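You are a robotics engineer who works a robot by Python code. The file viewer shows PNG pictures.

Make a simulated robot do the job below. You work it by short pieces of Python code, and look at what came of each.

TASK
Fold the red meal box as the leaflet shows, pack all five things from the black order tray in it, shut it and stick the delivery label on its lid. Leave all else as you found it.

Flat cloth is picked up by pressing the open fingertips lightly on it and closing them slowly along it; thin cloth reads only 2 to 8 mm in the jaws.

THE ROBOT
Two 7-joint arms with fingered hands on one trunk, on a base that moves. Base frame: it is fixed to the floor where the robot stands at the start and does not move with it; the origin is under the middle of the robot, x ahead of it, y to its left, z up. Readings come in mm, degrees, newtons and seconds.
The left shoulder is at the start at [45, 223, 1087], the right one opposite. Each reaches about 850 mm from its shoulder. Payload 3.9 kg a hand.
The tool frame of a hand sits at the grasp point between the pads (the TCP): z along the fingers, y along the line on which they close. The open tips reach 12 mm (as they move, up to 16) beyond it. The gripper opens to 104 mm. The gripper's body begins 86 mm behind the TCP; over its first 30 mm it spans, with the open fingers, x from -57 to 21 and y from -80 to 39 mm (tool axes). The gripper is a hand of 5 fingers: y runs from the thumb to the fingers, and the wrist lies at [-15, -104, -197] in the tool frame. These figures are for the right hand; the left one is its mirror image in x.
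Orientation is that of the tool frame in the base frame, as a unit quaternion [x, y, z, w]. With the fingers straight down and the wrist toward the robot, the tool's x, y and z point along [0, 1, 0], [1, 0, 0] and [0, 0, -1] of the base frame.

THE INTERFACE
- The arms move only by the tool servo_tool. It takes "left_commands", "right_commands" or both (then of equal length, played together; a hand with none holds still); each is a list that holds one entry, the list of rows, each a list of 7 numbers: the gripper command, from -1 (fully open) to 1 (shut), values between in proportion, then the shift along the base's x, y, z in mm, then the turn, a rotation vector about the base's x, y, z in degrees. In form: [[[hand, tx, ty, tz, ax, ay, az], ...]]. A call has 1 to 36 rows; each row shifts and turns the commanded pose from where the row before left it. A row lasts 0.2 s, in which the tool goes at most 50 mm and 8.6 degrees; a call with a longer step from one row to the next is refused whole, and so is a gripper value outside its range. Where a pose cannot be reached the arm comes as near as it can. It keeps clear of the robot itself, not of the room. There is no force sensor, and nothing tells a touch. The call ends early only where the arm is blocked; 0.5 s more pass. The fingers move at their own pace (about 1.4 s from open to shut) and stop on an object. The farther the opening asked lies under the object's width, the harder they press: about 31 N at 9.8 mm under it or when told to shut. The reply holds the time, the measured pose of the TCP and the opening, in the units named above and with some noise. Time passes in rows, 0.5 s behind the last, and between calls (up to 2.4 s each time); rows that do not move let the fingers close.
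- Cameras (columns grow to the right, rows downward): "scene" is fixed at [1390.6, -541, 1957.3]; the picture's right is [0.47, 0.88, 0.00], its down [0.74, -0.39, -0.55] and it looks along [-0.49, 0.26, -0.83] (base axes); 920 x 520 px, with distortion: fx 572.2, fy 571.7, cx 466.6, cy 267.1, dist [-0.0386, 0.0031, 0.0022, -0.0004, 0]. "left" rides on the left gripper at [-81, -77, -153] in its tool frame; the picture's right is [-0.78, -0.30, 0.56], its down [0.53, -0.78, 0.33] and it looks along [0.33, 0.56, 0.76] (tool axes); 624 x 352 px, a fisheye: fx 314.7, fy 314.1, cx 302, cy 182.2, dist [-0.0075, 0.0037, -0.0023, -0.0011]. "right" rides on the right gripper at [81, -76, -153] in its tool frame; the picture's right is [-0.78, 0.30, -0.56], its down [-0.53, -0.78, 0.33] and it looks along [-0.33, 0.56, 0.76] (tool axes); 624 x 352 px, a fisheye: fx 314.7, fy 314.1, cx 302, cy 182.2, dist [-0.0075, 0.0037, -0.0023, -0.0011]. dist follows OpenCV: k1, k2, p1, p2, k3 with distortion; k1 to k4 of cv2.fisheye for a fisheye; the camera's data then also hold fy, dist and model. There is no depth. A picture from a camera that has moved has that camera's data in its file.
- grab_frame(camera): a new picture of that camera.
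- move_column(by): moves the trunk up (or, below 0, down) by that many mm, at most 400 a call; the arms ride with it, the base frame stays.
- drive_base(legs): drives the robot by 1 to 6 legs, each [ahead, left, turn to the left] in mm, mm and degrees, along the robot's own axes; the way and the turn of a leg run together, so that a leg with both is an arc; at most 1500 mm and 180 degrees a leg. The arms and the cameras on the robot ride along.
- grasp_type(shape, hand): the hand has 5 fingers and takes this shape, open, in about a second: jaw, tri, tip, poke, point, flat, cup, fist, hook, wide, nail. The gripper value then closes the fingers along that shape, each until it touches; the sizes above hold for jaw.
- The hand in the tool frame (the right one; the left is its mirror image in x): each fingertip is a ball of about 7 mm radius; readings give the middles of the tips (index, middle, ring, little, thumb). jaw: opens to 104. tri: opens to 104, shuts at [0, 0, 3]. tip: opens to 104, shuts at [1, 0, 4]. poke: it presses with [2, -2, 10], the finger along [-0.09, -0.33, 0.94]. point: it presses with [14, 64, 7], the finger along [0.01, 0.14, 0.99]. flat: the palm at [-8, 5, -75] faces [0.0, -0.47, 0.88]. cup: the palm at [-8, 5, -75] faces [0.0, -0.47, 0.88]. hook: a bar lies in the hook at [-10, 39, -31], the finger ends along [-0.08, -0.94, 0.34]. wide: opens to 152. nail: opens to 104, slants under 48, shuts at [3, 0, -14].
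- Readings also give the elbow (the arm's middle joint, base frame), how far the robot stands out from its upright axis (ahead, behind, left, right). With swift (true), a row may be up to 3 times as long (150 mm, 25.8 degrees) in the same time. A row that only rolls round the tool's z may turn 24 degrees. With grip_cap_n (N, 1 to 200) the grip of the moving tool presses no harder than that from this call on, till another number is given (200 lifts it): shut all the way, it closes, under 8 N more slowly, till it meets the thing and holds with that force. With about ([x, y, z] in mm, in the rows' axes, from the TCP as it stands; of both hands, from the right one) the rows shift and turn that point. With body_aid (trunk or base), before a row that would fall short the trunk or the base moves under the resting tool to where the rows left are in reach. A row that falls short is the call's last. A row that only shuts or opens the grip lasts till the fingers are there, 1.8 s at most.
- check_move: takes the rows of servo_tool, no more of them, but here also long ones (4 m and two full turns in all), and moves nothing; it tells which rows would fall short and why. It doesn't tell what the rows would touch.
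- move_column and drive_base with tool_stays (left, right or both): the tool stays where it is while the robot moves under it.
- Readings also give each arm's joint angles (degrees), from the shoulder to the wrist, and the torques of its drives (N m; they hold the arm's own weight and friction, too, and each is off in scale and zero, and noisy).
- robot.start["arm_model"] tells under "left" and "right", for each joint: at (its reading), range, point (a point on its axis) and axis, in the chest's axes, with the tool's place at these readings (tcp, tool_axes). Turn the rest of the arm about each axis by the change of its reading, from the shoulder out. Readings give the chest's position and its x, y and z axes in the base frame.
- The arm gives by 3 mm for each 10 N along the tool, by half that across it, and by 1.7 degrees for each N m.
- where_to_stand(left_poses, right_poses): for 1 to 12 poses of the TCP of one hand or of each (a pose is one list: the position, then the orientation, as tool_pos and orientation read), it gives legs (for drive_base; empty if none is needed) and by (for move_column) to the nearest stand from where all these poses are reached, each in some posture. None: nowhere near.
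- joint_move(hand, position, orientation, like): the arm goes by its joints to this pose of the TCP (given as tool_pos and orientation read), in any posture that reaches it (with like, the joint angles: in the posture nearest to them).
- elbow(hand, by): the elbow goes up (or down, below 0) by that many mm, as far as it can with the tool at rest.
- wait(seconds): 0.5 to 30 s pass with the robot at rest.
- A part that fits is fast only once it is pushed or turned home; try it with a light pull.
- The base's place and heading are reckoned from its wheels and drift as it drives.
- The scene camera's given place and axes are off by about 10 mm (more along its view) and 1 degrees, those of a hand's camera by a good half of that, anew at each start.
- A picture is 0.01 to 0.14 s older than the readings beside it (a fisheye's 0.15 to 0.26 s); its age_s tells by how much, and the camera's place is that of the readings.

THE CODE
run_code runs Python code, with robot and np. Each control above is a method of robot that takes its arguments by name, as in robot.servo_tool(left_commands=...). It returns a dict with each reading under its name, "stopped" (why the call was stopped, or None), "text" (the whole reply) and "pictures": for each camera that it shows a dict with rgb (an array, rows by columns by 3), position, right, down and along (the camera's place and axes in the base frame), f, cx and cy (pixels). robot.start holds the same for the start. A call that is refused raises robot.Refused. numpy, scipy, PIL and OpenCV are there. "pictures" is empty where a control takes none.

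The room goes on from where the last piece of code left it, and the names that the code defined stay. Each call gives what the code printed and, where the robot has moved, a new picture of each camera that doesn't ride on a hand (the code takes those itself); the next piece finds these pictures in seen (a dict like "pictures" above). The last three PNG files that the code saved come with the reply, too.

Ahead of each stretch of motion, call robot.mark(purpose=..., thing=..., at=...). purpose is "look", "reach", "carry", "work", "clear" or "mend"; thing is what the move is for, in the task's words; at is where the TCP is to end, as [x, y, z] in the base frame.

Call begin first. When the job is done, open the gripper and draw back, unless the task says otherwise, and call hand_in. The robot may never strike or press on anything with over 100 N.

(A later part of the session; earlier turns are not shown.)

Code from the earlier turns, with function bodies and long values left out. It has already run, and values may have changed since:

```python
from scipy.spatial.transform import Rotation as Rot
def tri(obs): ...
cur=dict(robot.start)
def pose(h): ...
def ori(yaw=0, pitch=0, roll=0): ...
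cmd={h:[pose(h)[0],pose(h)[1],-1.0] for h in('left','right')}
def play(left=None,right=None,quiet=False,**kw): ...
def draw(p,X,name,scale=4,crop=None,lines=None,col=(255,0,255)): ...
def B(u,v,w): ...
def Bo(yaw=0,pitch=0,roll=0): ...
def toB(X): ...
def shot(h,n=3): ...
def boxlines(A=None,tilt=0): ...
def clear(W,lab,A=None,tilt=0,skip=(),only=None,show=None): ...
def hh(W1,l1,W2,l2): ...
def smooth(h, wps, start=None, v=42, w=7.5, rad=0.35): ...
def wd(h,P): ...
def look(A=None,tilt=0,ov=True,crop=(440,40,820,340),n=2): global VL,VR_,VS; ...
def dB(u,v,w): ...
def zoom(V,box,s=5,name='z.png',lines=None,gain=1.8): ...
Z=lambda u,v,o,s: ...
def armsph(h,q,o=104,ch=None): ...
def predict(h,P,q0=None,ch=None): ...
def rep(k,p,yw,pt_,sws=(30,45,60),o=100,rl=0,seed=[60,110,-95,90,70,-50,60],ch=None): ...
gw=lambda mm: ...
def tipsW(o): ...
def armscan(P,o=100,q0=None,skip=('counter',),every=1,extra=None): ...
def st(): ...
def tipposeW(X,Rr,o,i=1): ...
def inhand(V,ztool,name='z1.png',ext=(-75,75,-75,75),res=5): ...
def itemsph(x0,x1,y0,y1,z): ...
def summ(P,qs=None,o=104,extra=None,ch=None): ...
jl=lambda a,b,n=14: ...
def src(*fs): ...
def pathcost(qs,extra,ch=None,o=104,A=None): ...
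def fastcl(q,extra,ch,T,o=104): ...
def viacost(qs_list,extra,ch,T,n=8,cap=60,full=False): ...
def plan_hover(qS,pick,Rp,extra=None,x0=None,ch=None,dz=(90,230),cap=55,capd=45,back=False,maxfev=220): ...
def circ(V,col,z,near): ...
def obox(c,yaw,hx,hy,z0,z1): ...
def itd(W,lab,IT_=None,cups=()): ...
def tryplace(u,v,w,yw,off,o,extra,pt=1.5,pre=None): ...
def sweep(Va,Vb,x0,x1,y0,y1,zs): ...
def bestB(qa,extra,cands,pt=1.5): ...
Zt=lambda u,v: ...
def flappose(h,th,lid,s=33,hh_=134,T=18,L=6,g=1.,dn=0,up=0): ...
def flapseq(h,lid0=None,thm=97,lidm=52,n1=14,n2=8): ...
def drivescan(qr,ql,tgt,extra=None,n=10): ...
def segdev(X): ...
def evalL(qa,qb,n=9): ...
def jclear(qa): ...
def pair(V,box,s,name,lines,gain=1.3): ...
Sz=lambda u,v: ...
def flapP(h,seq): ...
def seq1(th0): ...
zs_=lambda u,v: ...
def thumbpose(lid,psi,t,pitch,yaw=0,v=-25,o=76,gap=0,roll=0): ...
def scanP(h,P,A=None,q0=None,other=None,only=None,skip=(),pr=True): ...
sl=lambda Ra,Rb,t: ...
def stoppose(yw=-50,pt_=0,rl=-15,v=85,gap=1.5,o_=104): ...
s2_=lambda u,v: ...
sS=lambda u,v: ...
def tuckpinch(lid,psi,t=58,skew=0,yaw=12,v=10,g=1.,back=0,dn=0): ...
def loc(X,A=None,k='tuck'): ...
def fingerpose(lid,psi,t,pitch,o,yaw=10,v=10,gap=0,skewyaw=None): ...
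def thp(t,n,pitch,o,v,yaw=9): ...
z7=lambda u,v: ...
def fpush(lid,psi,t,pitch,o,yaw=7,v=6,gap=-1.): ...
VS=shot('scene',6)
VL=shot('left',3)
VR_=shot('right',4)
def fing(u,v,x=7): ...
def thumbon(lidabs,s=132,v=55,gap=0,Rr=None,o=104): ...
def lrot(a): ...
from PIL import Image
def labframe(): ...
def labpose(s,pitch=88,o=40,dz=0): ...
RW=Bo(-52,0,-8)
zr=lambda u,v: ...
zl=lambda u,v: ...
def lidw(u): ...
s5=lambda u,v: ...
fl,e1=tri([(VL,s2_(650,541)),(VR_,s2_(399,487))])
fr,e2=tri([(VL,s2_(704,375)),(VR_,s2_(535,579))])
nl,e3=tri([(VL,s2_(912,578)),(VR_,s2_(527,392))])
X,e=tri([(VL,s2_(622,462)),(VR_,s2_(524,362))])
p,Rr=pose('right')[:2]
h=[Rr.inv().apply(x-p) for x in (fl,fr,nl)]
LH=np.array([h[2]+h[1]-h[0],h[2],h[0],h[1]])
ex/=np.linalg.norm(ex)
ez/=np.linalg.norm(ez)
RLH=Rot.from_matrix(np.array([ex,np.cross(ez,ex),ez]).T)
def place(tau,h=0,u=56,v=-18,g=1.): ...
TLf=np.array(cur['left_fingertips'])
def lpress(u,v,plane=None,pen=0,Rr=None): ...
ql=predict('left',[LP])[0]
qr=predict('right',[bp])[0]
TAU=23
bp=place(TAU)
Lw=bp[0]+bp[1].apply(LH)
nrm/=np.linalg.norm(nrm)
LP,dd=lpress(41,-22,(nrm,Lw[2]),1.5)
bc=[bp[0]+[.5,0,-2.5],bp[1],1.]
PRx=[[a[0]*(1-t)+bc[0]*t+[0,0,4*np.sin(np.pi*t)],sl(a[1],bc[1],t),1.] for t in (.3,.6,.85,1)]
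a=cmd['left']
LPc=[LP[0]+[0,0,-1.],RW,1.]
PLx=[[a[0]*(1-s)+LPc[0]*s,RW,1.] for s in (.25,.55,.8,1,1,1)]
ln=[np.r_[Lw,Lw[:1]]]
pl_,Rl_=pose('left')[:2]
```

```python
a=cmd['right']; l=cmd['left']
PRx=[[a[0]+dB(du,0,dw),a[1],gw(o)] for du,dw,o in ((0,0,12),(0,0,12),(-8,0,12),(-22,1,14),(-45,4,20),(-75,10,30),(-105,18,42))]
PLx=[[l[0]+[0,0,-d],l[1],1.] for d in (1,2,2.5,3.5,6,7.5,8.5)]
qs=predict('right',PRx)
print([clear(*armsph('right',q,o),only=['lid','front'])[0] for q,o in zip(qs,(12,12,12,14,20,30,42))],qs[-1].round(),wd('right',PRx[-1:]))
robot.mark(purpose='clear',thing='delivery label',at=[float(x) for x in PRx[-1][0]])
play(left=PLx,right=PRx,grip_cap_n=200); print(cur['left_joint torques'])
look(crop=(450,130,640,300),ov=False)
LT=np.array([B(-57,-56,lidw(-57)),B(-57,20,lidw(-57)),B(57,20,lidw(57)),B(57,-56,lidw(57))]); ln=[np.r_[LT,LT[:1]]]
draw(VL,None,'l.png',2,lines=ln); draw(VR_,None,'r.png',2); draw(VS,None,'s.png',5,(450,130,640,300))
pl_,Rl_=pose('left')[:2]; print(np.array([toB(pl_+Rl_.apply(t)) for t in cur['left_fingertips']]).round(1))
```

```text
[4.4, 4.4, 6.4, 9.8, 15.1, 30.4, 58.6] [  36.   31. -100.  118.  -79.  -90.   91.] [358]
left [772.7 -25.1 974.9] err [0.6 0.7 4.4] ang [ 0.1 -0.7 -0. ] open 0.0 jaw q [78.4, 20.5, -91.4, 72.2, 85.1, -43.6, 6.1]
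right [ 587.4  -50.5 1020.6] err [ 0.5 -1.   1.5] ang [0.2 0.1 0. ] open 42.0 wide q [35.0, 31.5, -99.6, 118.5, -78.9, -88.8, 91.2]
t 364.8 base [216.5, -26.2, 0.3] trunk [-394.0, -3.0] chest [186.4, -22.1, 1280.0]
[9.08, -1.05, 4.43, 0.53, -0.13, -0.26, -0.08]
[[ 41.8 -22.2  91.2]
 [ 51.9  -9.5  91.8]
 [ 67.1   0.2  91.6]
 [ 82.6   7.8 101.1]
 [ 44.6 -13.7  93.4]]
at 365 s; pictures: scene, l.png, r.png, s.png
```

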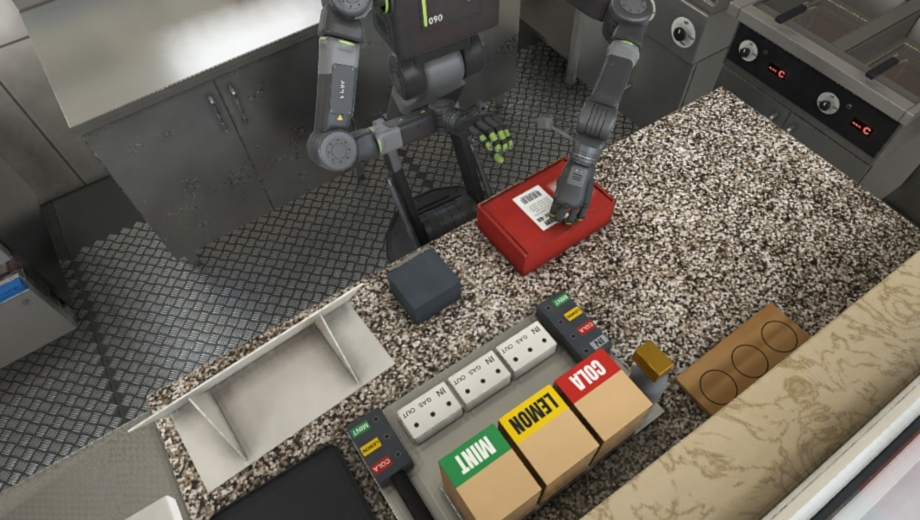

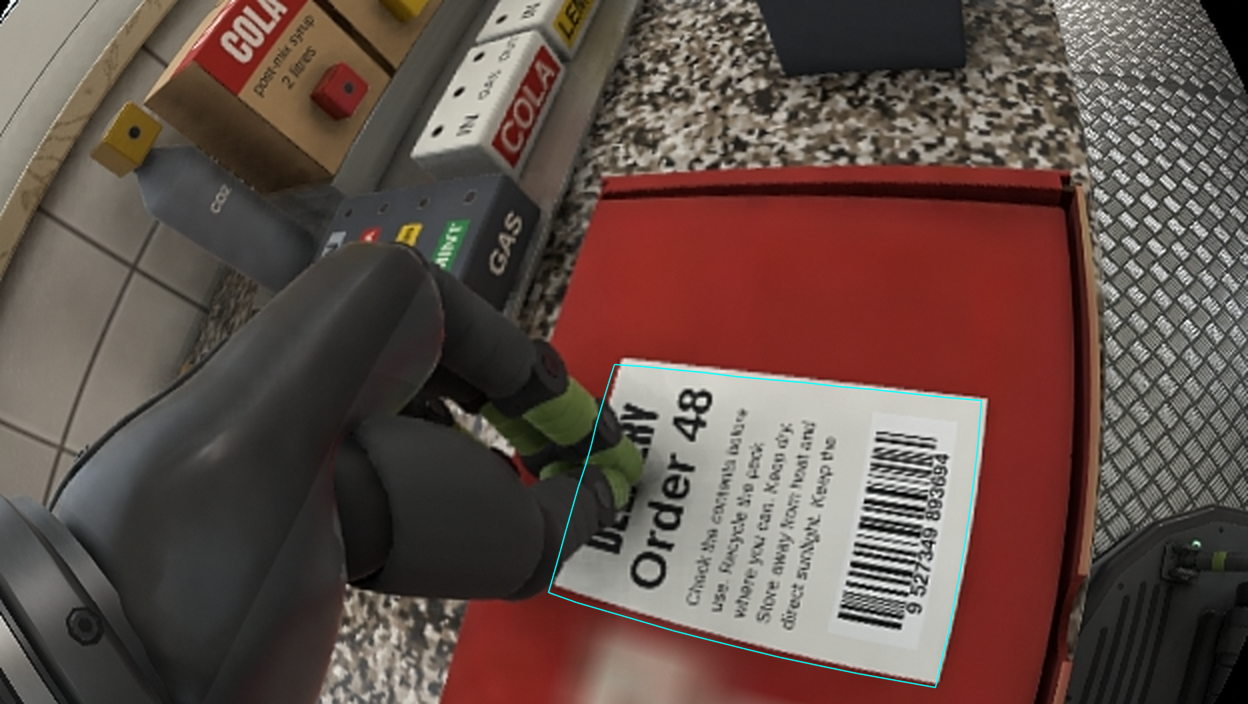

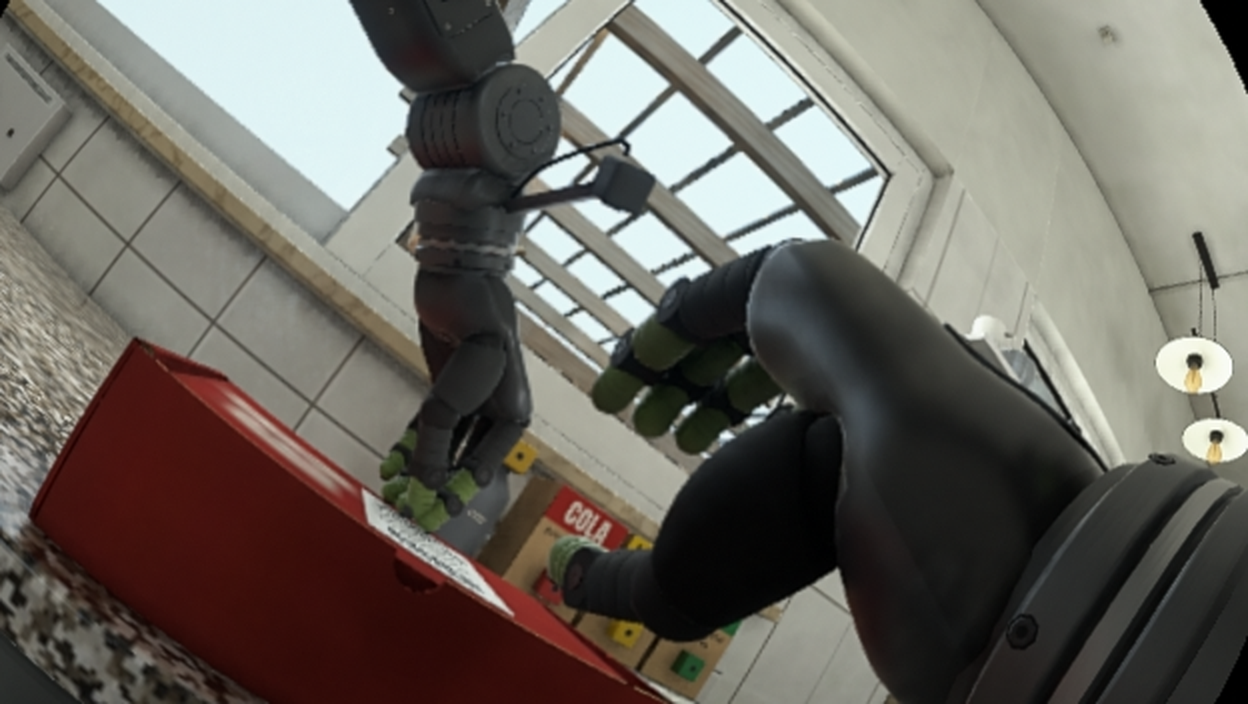

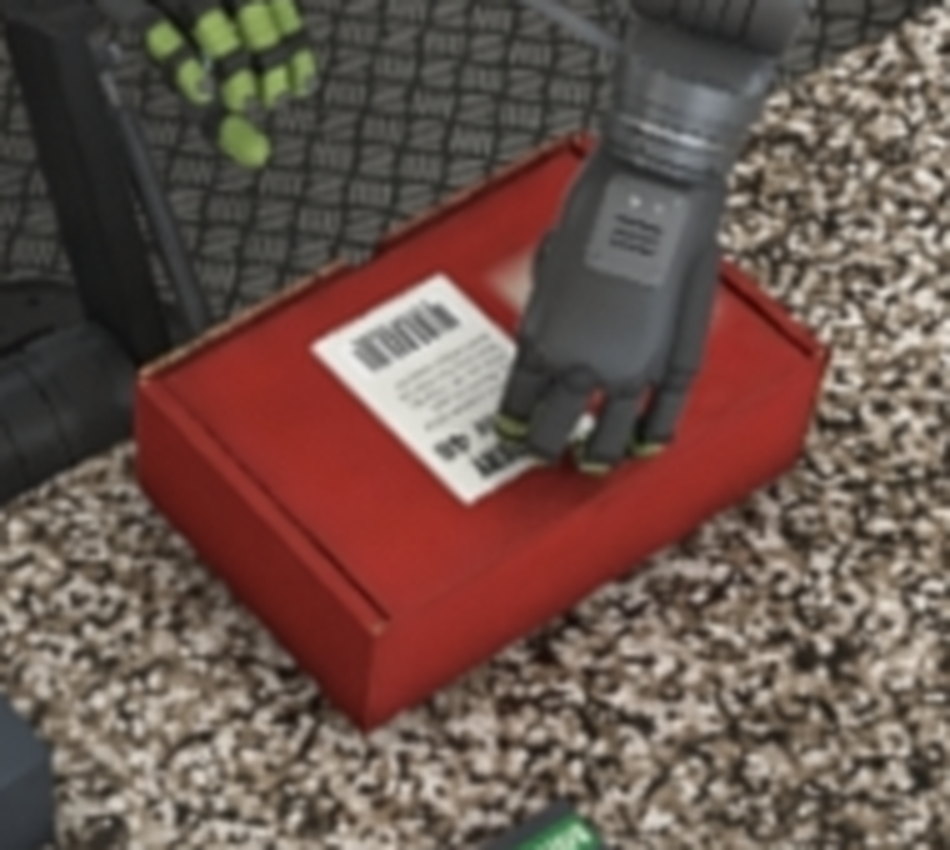

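```python
VL0=VL; VS0=VS
def lp(u,v,pen): return [B(u,v,lidw(u)+7.3-pen)-RW.apply(TLf[0]),RW,1.]
PLx=[lp(38,-22.5,-5),lp(22,-25,-12),lp(0,-28,-12),lp(-10,-29,-4),lp(-10,-29,2),lp(-10,-29,4.6),lp(-10,-29,4.6),lp(-10,-29,4.6),lp(-10,-29,4.6),lp(-11,-29,2.2),lp(-17,-29,1.8),lp(-24,-29,1.8)]
robot.mark(purpose='work',thing='delivery label',at=[float(x) for x in PLx[-1][0]])
play(left=PLx); print(cur['left_joint torques'])
look(crop=(450,130,640,300),ov=False)
draw(VL,None,'l.png',2,lines=ln+[boxlines()[3]]); draw(VR_,None,'r.png',2); draw(VS,None,'s.png',5,(450,130,640,300))
pl_,Rl_=pose('left')[:2]; print(np.array([toB(pl_+Rl_.apply(t)) for t in cur['left_fingertips']]).round(1))
```

```text
left [710.2 -37.6 972.9] err [1.9 2.5 2. ] ang [ 0.1 -0.7 -0. ] open 0.0 jaw q [79.1, 25.1, -94.8, 89.1, 72.4, -43.1, 24.8]
right [ 587.9  -50.7 1021.3] err [ 1.  -1.2  2.2] ang [0.2 0.1 0. ] open 42.0 wide q [35.1, 31.5, -99.6, 118.5, -78.9, -88.8, 91.2]
t 367.6 base [216.6, -26.3, 0.3] trunk [-394.0, -3.0] chest [186.5, -22.4, 1279.1]
[8.69, -1.38, 6.23, 2.02, 0.6, -0.21, 0.04]
[[-21.7 -27.5  89.2]
 [-11.6 -14.8  89.8]
 [  3.6  -5.1  89.6]
 [ 19.1   2.5  99.1]
 [-18.9 -19.   91.4]]
at 368 s; pictures: scene, l.png, r.png, s.png
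```

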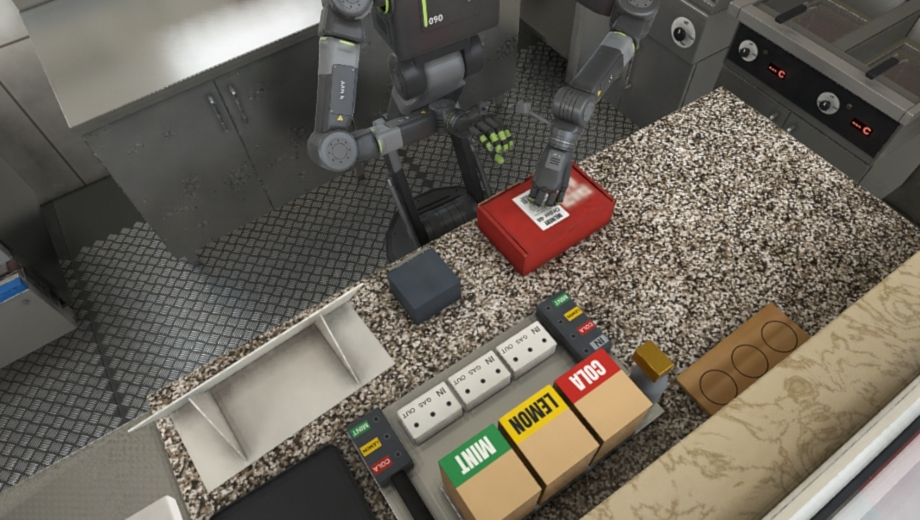

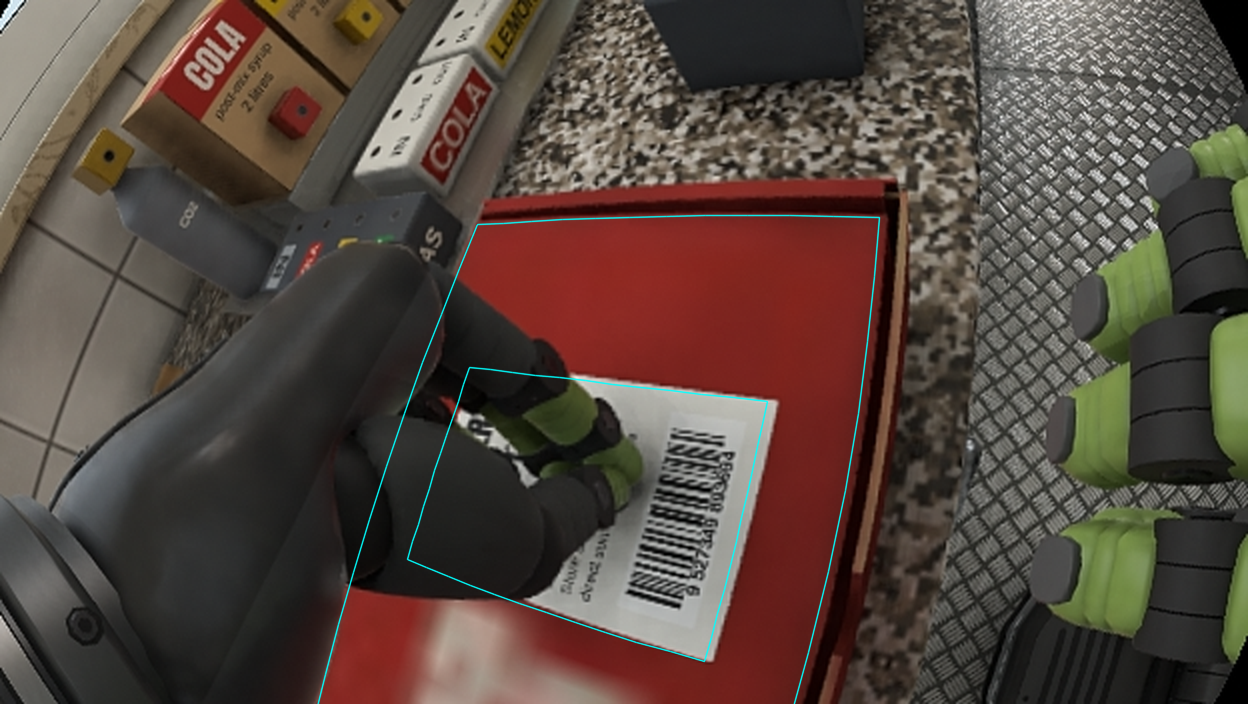

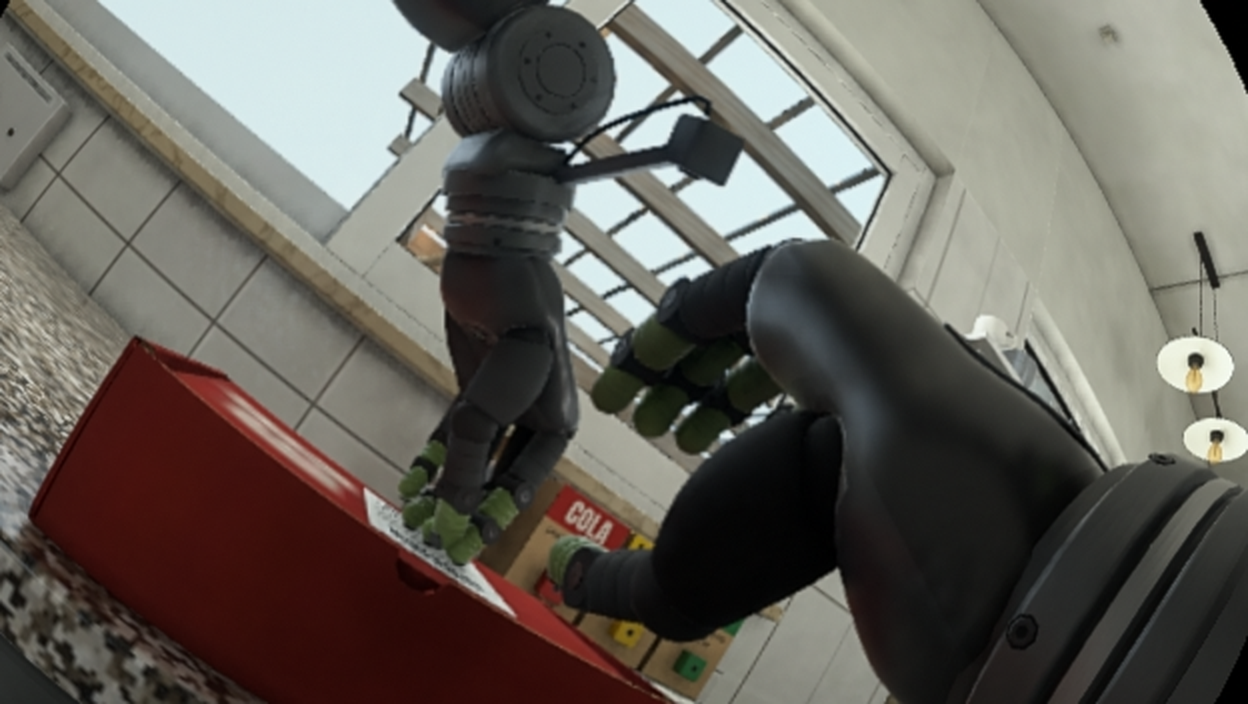

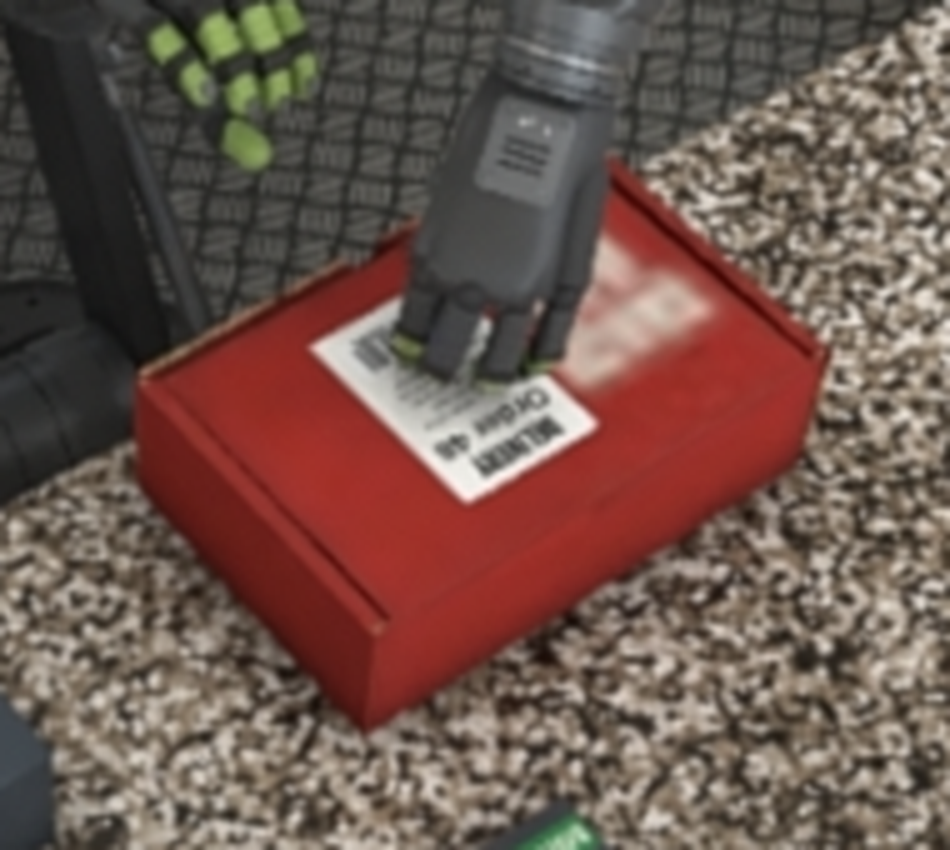

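```python
PL1=[lp(-34,-30,1.8),lp(-44,-30,1.8),lp(-50,-30,2),lp(-50,-30,4.6),lp(-50,-30,4.6),lp(-50,-30,4.6)]
LE=[B(-70,200,230),Bo(-40,10,-8),-1.]
PL2=smooth('left',[{'p':PL1[-1][0]+[0,0,70],'r':30,'g':.6},{'p':LE[0],'R':LE[1],'g':-1.}],start=PL1[-1],v=38)
RE=[np.array([530,-215,1090.]),ori(5,45),-1.]
PR2=smooth('right',[{'p':RE[0],'R':RE[1],'g':-1.}],v=28)
ql=predict('left',PL1+PL2); 
Wr,lr=armsph('right',cur['right_joint angles'],42)
print([hh(*armsph('left',q,0),Wr,lr) for q in ql[:8]])
scanP('left',PL2,q0=ql[5]); scanP('right',PR2);
```

```text
[(44.9, 'cam', 'f0'), (40.3, 'cam', 'f0'), (37.9, 'cam', 'f0'), (35.5, 'cam', 'f0'), (35.5, 'cam', 'f0'), (35.5, 'cam', 'f0'), (49.0, 'thumb', 'tip0'), (58.5, 'thumb', 'tip0')]
0 [-47, -22, 124] [82, 27, -94, 97, 71, -47, 31] mg 47 err 0.0 d 450 (30.5, 'tip1', 'lid') (112, 'counter', 'tip1') 
1 [-49, -10, 158] [85, 30, -92, 100, 73, -49, 32] mg 44 err 0.0 d 436 (64.2, 'tip1', 'lid') (146, 'counter', 'tip1') 
2 [-52, 24, 172] [86, 37, -92, 106, 72, -49, 34] mg 38 err 0.0 d 411 (79.3, 'tip1', 'lid') (161, 'counter', 'tip1') 
3 [-56, 59, 184] [86, 44, -91, 111, 72, -49, 35] mg 33 err 0.0 d 388 (89.5, 'tip4', 'front') (173, 'counter', 'tip4') 
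4 [-59, 95, 195] [87, 51, -90, 116, 72, -48, 34] mg 28 err 0.0 d 368 (95.5, 'tip4', 'sideL') (183, 'counter', 'tip4') 
5 [-63, 130, 207] [87, 58, -90, 120, 73, -47, 33] mg 24 err 0.0 d 352 (108.7, 'tip4', 'sideL') (192, 'counter', 'tip4') 
6 [-66, 165, 218] [88, 65, -89, 122, 75, -46, 30] mg 22 err 0.0 d 339 (126.3, 'tip1', 'sideL') (202, 'counter', 'tip4') 
7 [-70, 200, 230] [89, 72, -88, 124, 79, -45, 27] mg 20 err 0.0 d 330 (145.1, 'tip1', 'sideL') (211, 'counter', 'tip4') 
0 [-154, -39, 149] [35, 36, -99, 125, -75, -89, 89] mg 19 err 0.0 d 327 (74.4, 'tip4', 'front') (116, 'counter', 'tip4') 
1 [-165, -62, 159] [35, 40, -98, 132, -72, -89, 88] mg 12 err 0.0 d 295 (91.3, 'tip4', 'front') (127, 'counter', 'tip4') 
2 [-175, -84, 169] [35, 45, -98, 138, -68, -89, 87] mg 6 err 0.0 d 263 (109.3, 'tip4', 'front') (139, 'counter', 'tip4') 
3 [-186, -107, 179] [36, 51, -97, 144, -63, -89, 87] mg 0 err 0.7 d 233 (127.8, 'tip4', 'front') (153, 'counter', 'tip4') 
4 [-197, -129, 190] [36, 57, -96, 144, -58, -89, 88] mg 0 err 37.8 d 204 (125.8, 'tip4', 'front') (140, 'counter', 'tip4') 
5 [-208, -152, 200] [38, 66, -95, 144, -53, -87, 90] mg 0 err 78.3 d 177 (126.8, 'tip0', 'sideR') (133, 'counter', 'tip4') 
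6 [-218, -175, 210] [40, 78, -93, 144, -46, -82, 94] mg 0 err 124.6 d 154 (171.9, 'tip0', 'sideR') (134, 'disp', 'tip0')
at 368 s; pictures: none, as the robot has not moved
```

```python
LE=[B(-45,205,215),Bo(-42,8,-8),-1.]
PL2=smooth('left',[{'p':PL1[-1][0]+[0,0,70],'r':30,'g':.6},{'p':LE[0],'R':LE[1],'g':-1.}],start=PL1[-1],v=38)
RE=[np.array([555,-190,990.]),ori(8,68),-1.]
PR2=smooth('right',[{'p':RE[0],'R':RE[1],'g':-1.}],v=26)
scanP('left',PL2,q0=ql[5]); scanP('right',PR2);
```

```text
0 [-47, -22, 124] [82, 27, -94, 97, 71, -47, 31] mg 47 err 0.0 d 450 (30.3, 'tip1', 'lid') (112, 'counter', 'tip1') 
1 [-47, -9, 157] [85, 30, -92, 100, 74, -49, 31] mg 44 err 0.0 d 437 (63.4, 'tip1', 'lid') (145, 'counter', 'tip1') 
2 [-47, 26, 169] [86, 36, -92, 105, 74, -49, 31] mg 39 err 0.0 d 418 (76.0, 'tip1', 'lid') (158, 'counter', 'tip1') 
3 [-47, 61, 179] [86, 43, -91, 109, 74, -48, 31] mg 35 err 0.0 d 400 (85.9, 'tip1', 'lid') (168, 'counter', 'tip4') 
4 [-46, 97, 188] [86, 49, -91, 112, 75, -47, 29] mg 32 err 0.0 d 386 (88.1, 'tip4', 'sideL') (176, 'counter', 'tip4') 
5 [-46, 133, 197] [87, 56, -90, 114, 78, -46, 26] mg 30 err 0.0 d 375 (100.6, 'tip4', 'sideL') (183, 'counter', 'tip4') 
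6 [-45, 169, 206] [87, 62, -89, 116, 81, -45, 22] mg 28 err 0.0 d 368 (112.3, 'tip1', 'sideL') (191, 'counter', 'tip4') 
7 [-45, 205, 215] [87, 68, -88, 117, 85, -44, 17] mg 27 err 0.0 d 365 (129.5, 'tip1', 'sideL') (198, 'counter', 'tip4') 
0 [-151, -39, 134] [34, 35, -100, 120, -80, -89, 94] mg 24 err 0.0 d 351 (65.2, 'tip4', 'front') (99, 'counter', 'tip4') 
1 [-159, -62, 129] [34, 39, -101, 121, -81, -89, 98] mg 23 err 0.0 d 344 (75.2, 'tip4', 'front') (92, 'counter', 'tip4') 
2 [-167, -85, 124] [33, 44, -102, 123, -82, -89, 102] mg 21 err 0.0 d 338 (87.3, 'tip4', 'front') (88, 'counter', 'tip4') 
3 [-175, -107, 120] [33, 48, -103, 123, -83, -89, 106] mg 21 err 0.0 d 334 (98.7, 'tip4', 'front') (88, 'counter', 'tip4') 
4 [-183, -130, 115] [32, 52, -104, 124, -84, -89, 111] mg 20 err 0.0 d 332 (102.2, 'tip1', 'sideR') (92, 'counter', 'tip4') 
5 [-191, -153, 110] [32, 56, -105, 124, -85, -89, 115] mg 20 err 0.0 d 331 (105.0, 'tip0', 'sideR') (96, 'counter', 'tip4')
at 368 s; pictures: none, as the robot has not moved
```

```python
robot.mark(purpose='work',thing='delivery label',at=[float(x) for x in PL1[-1][0]])
play(left=PL1,right=PR2); print(cur['left_joint torques'])
VLpress=shot('left',1)
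robot.mark(purpose='clear',thing='red meal box',at=[float(x) for x in LE[0]])
play(left=PL2)
look(crop=(450,130,640,300),ov=False)
draw(VS,None,'s.png',5,(450,130,640,300))
```

```text
left [683.4 -43.9 972. ] err [0.8 0.2 4.5] ang [ 0.1 -0.8 -0. ] open 0.0 jaw q [78.5, 26.3, -95.1, 95.1, 66.8, -44.1, 31.5]
right [ 557.2 -189.3  991.4] err [2.2 0.7 1.4] ang [ 0.1 -0.3  0.4] open 110.4 wide q [33.2, 56.1, -105.9, 124.2, -85.4, -89.5, 115.5]
t 369.2 base [216.5, -26.2, 0.3] trunk [-394.0, -3.0] chest [186.1, -22.1, 1280.5]
[7.7, -2.22, 4.75, 2.27, 0.76, -0.14, 0.13]
left [ 659.3  183.4 1094.4] err [ 0.1  1.5 -0.8] ang [ 0.2 -0.2 -0.1] open 97.8 jaw q [87.4, 68.6, -88.5, 117.1, 84.2, -44.2, 17.2]
right [ 556.8 -189.7  992.5] err [1.8 0.3 2.5] ang [-0.1 -0.3  0.3] open 151.7 wide q [33.2, 56.0, -105.9, 124.2, -85.3, -89.6, 115.4]
t 372.2 base [216.5, -26.2, 0.3] trunk [-394.0, -3.0] chest [186.1, -21.3, 1279.2]
at 373 s; pictures: scene, l.png, r.png, s.png
```

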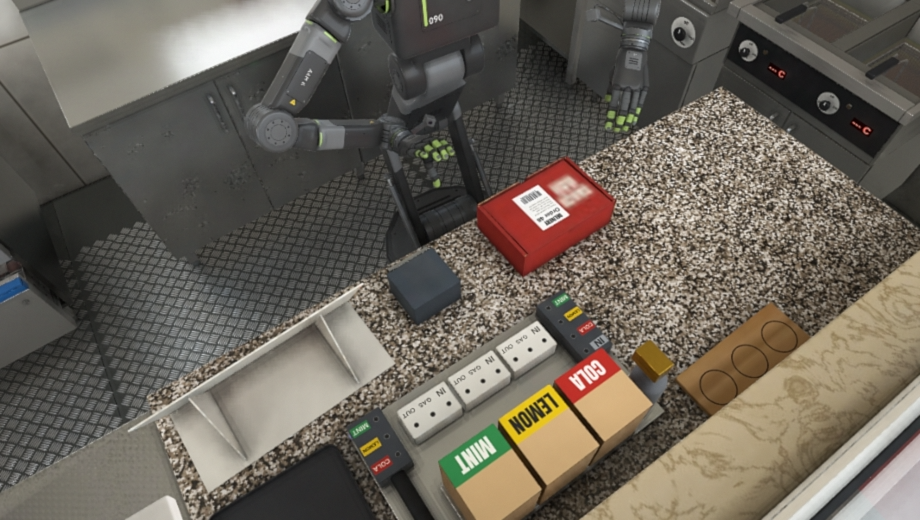

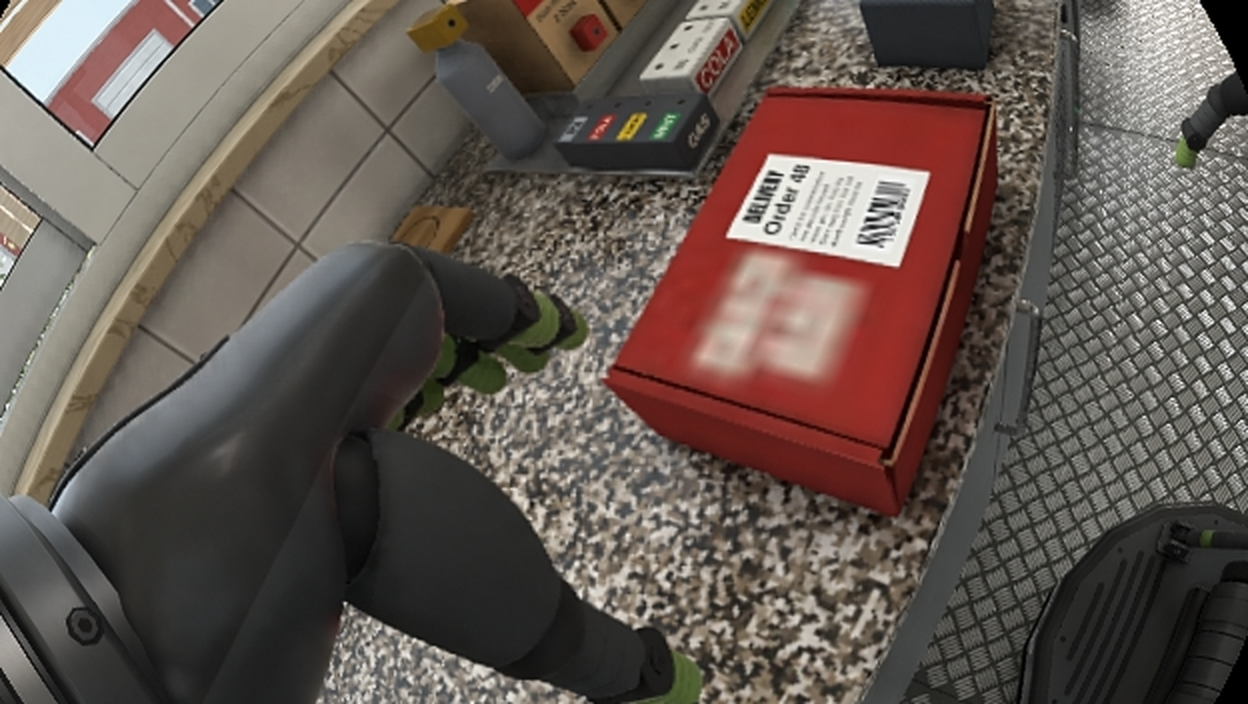

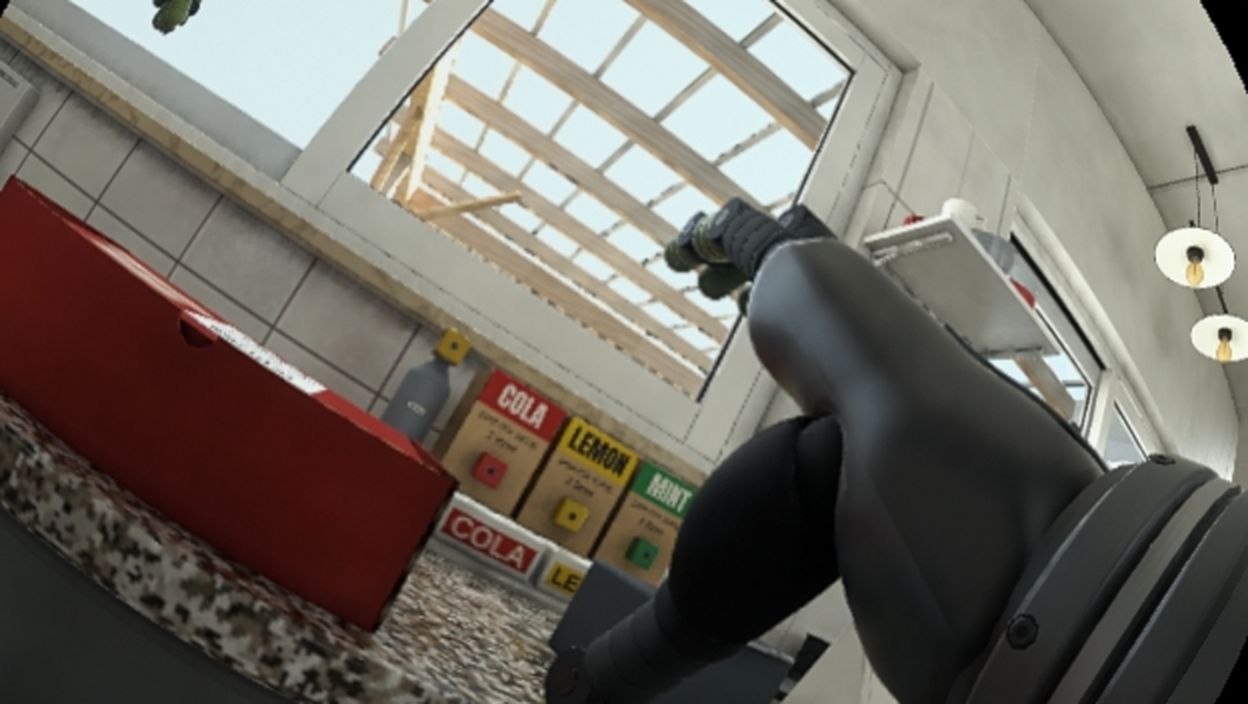

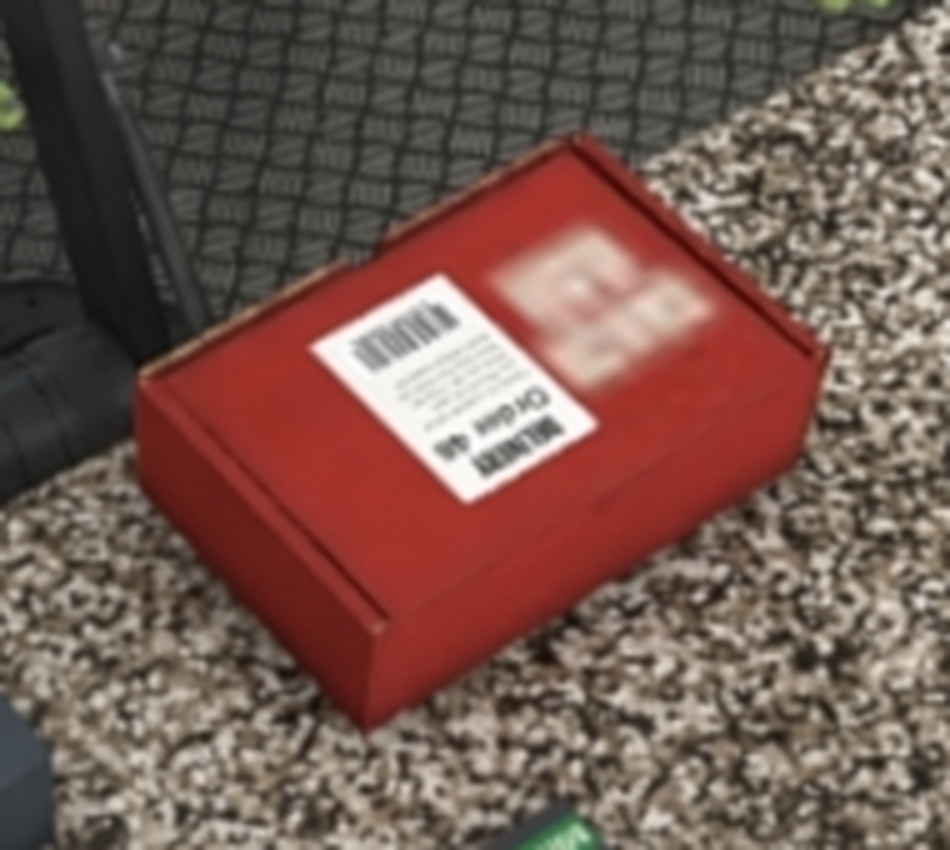

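```python
S0=robot.start['pictures']['scene']['rgb'].astype(float); S1=shot('scene',3)['rgb'].astype(float)
import cv2
g0=cv2.GaussianBlur(S0,(0,0),1.2); g1=cv2.GaussianBlur(S1,(0,0),1.2); g1*=np.median(g0,axis=(0,1))/np.median(g1,axis=(0,1))
D=np.clip(np.abs(g0-g1).max(2)*4,0,255)
Image.fromarray(np.vstack([S0,S1]).astype(np.uint8)).save('a.png'); Image.fromarray(D.astype(np.uint8)).save('b.png')
zoom(shot('left',3),(290,30,520,270),4.5,'c.png',gain=1.5)
```

```text
at 377 s; pictures: a.png, b.png, c.png
```

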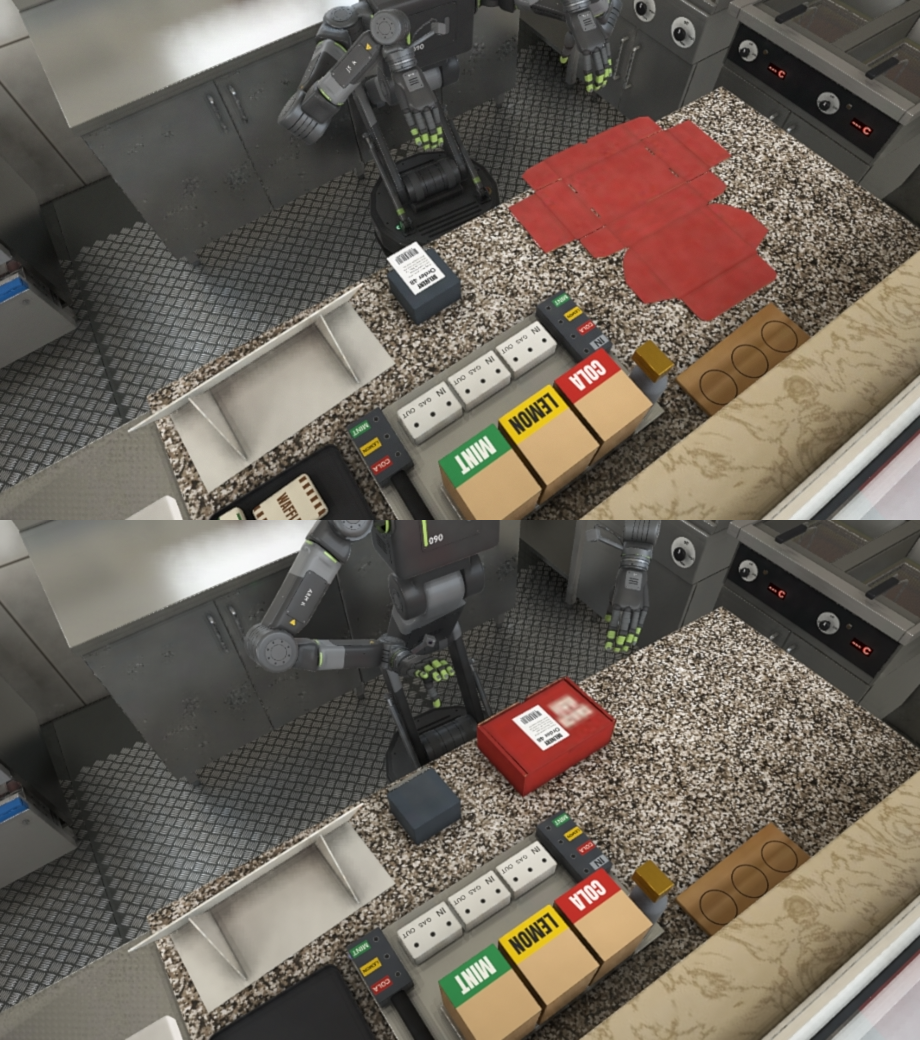

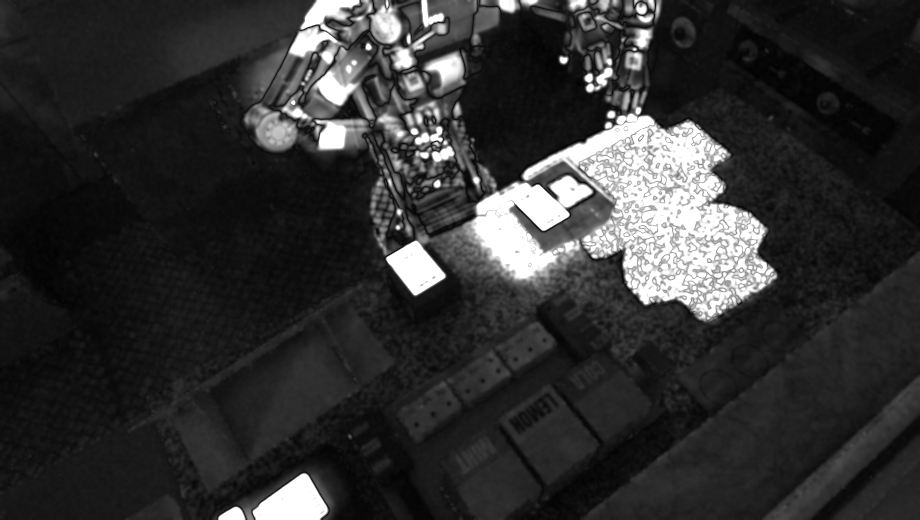

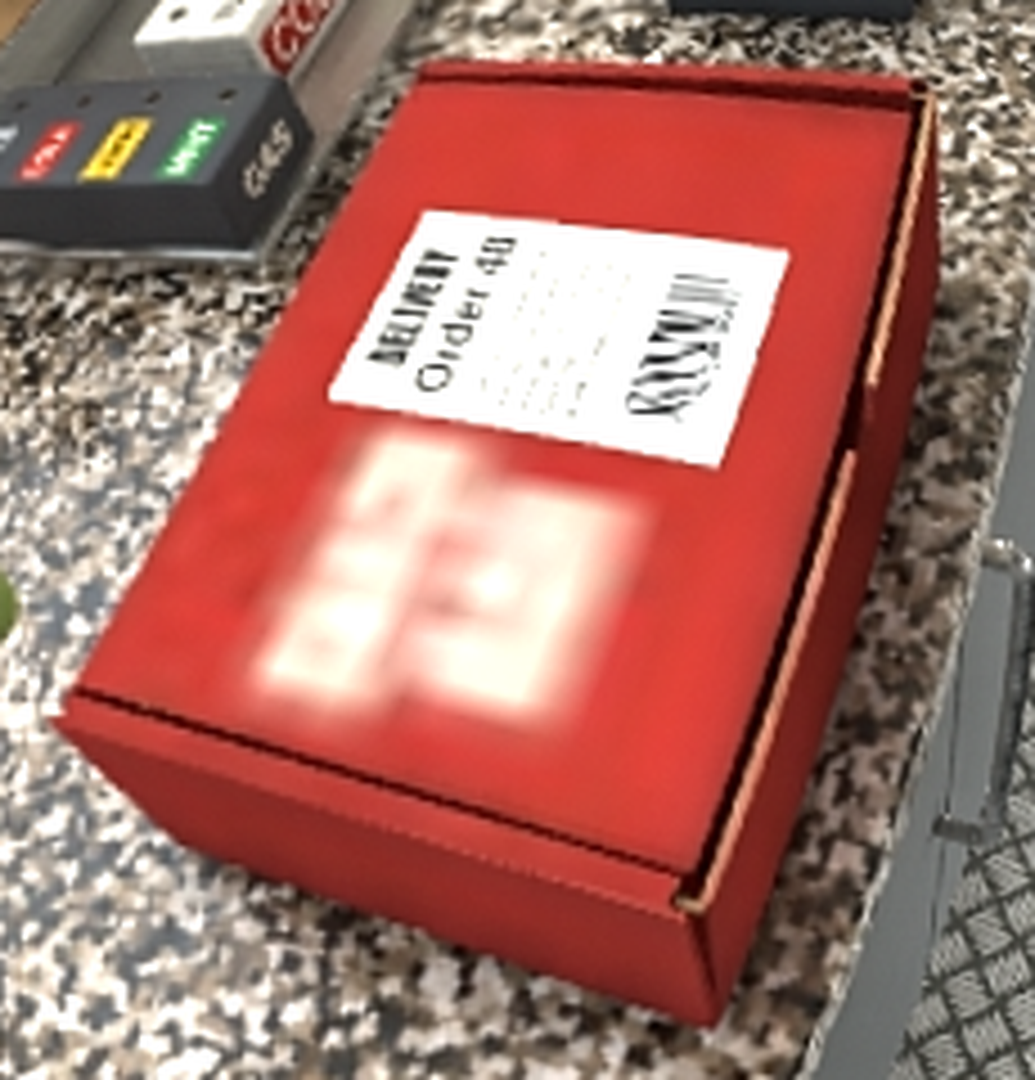

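Request:
hand_in()

```text
Handed in.
```

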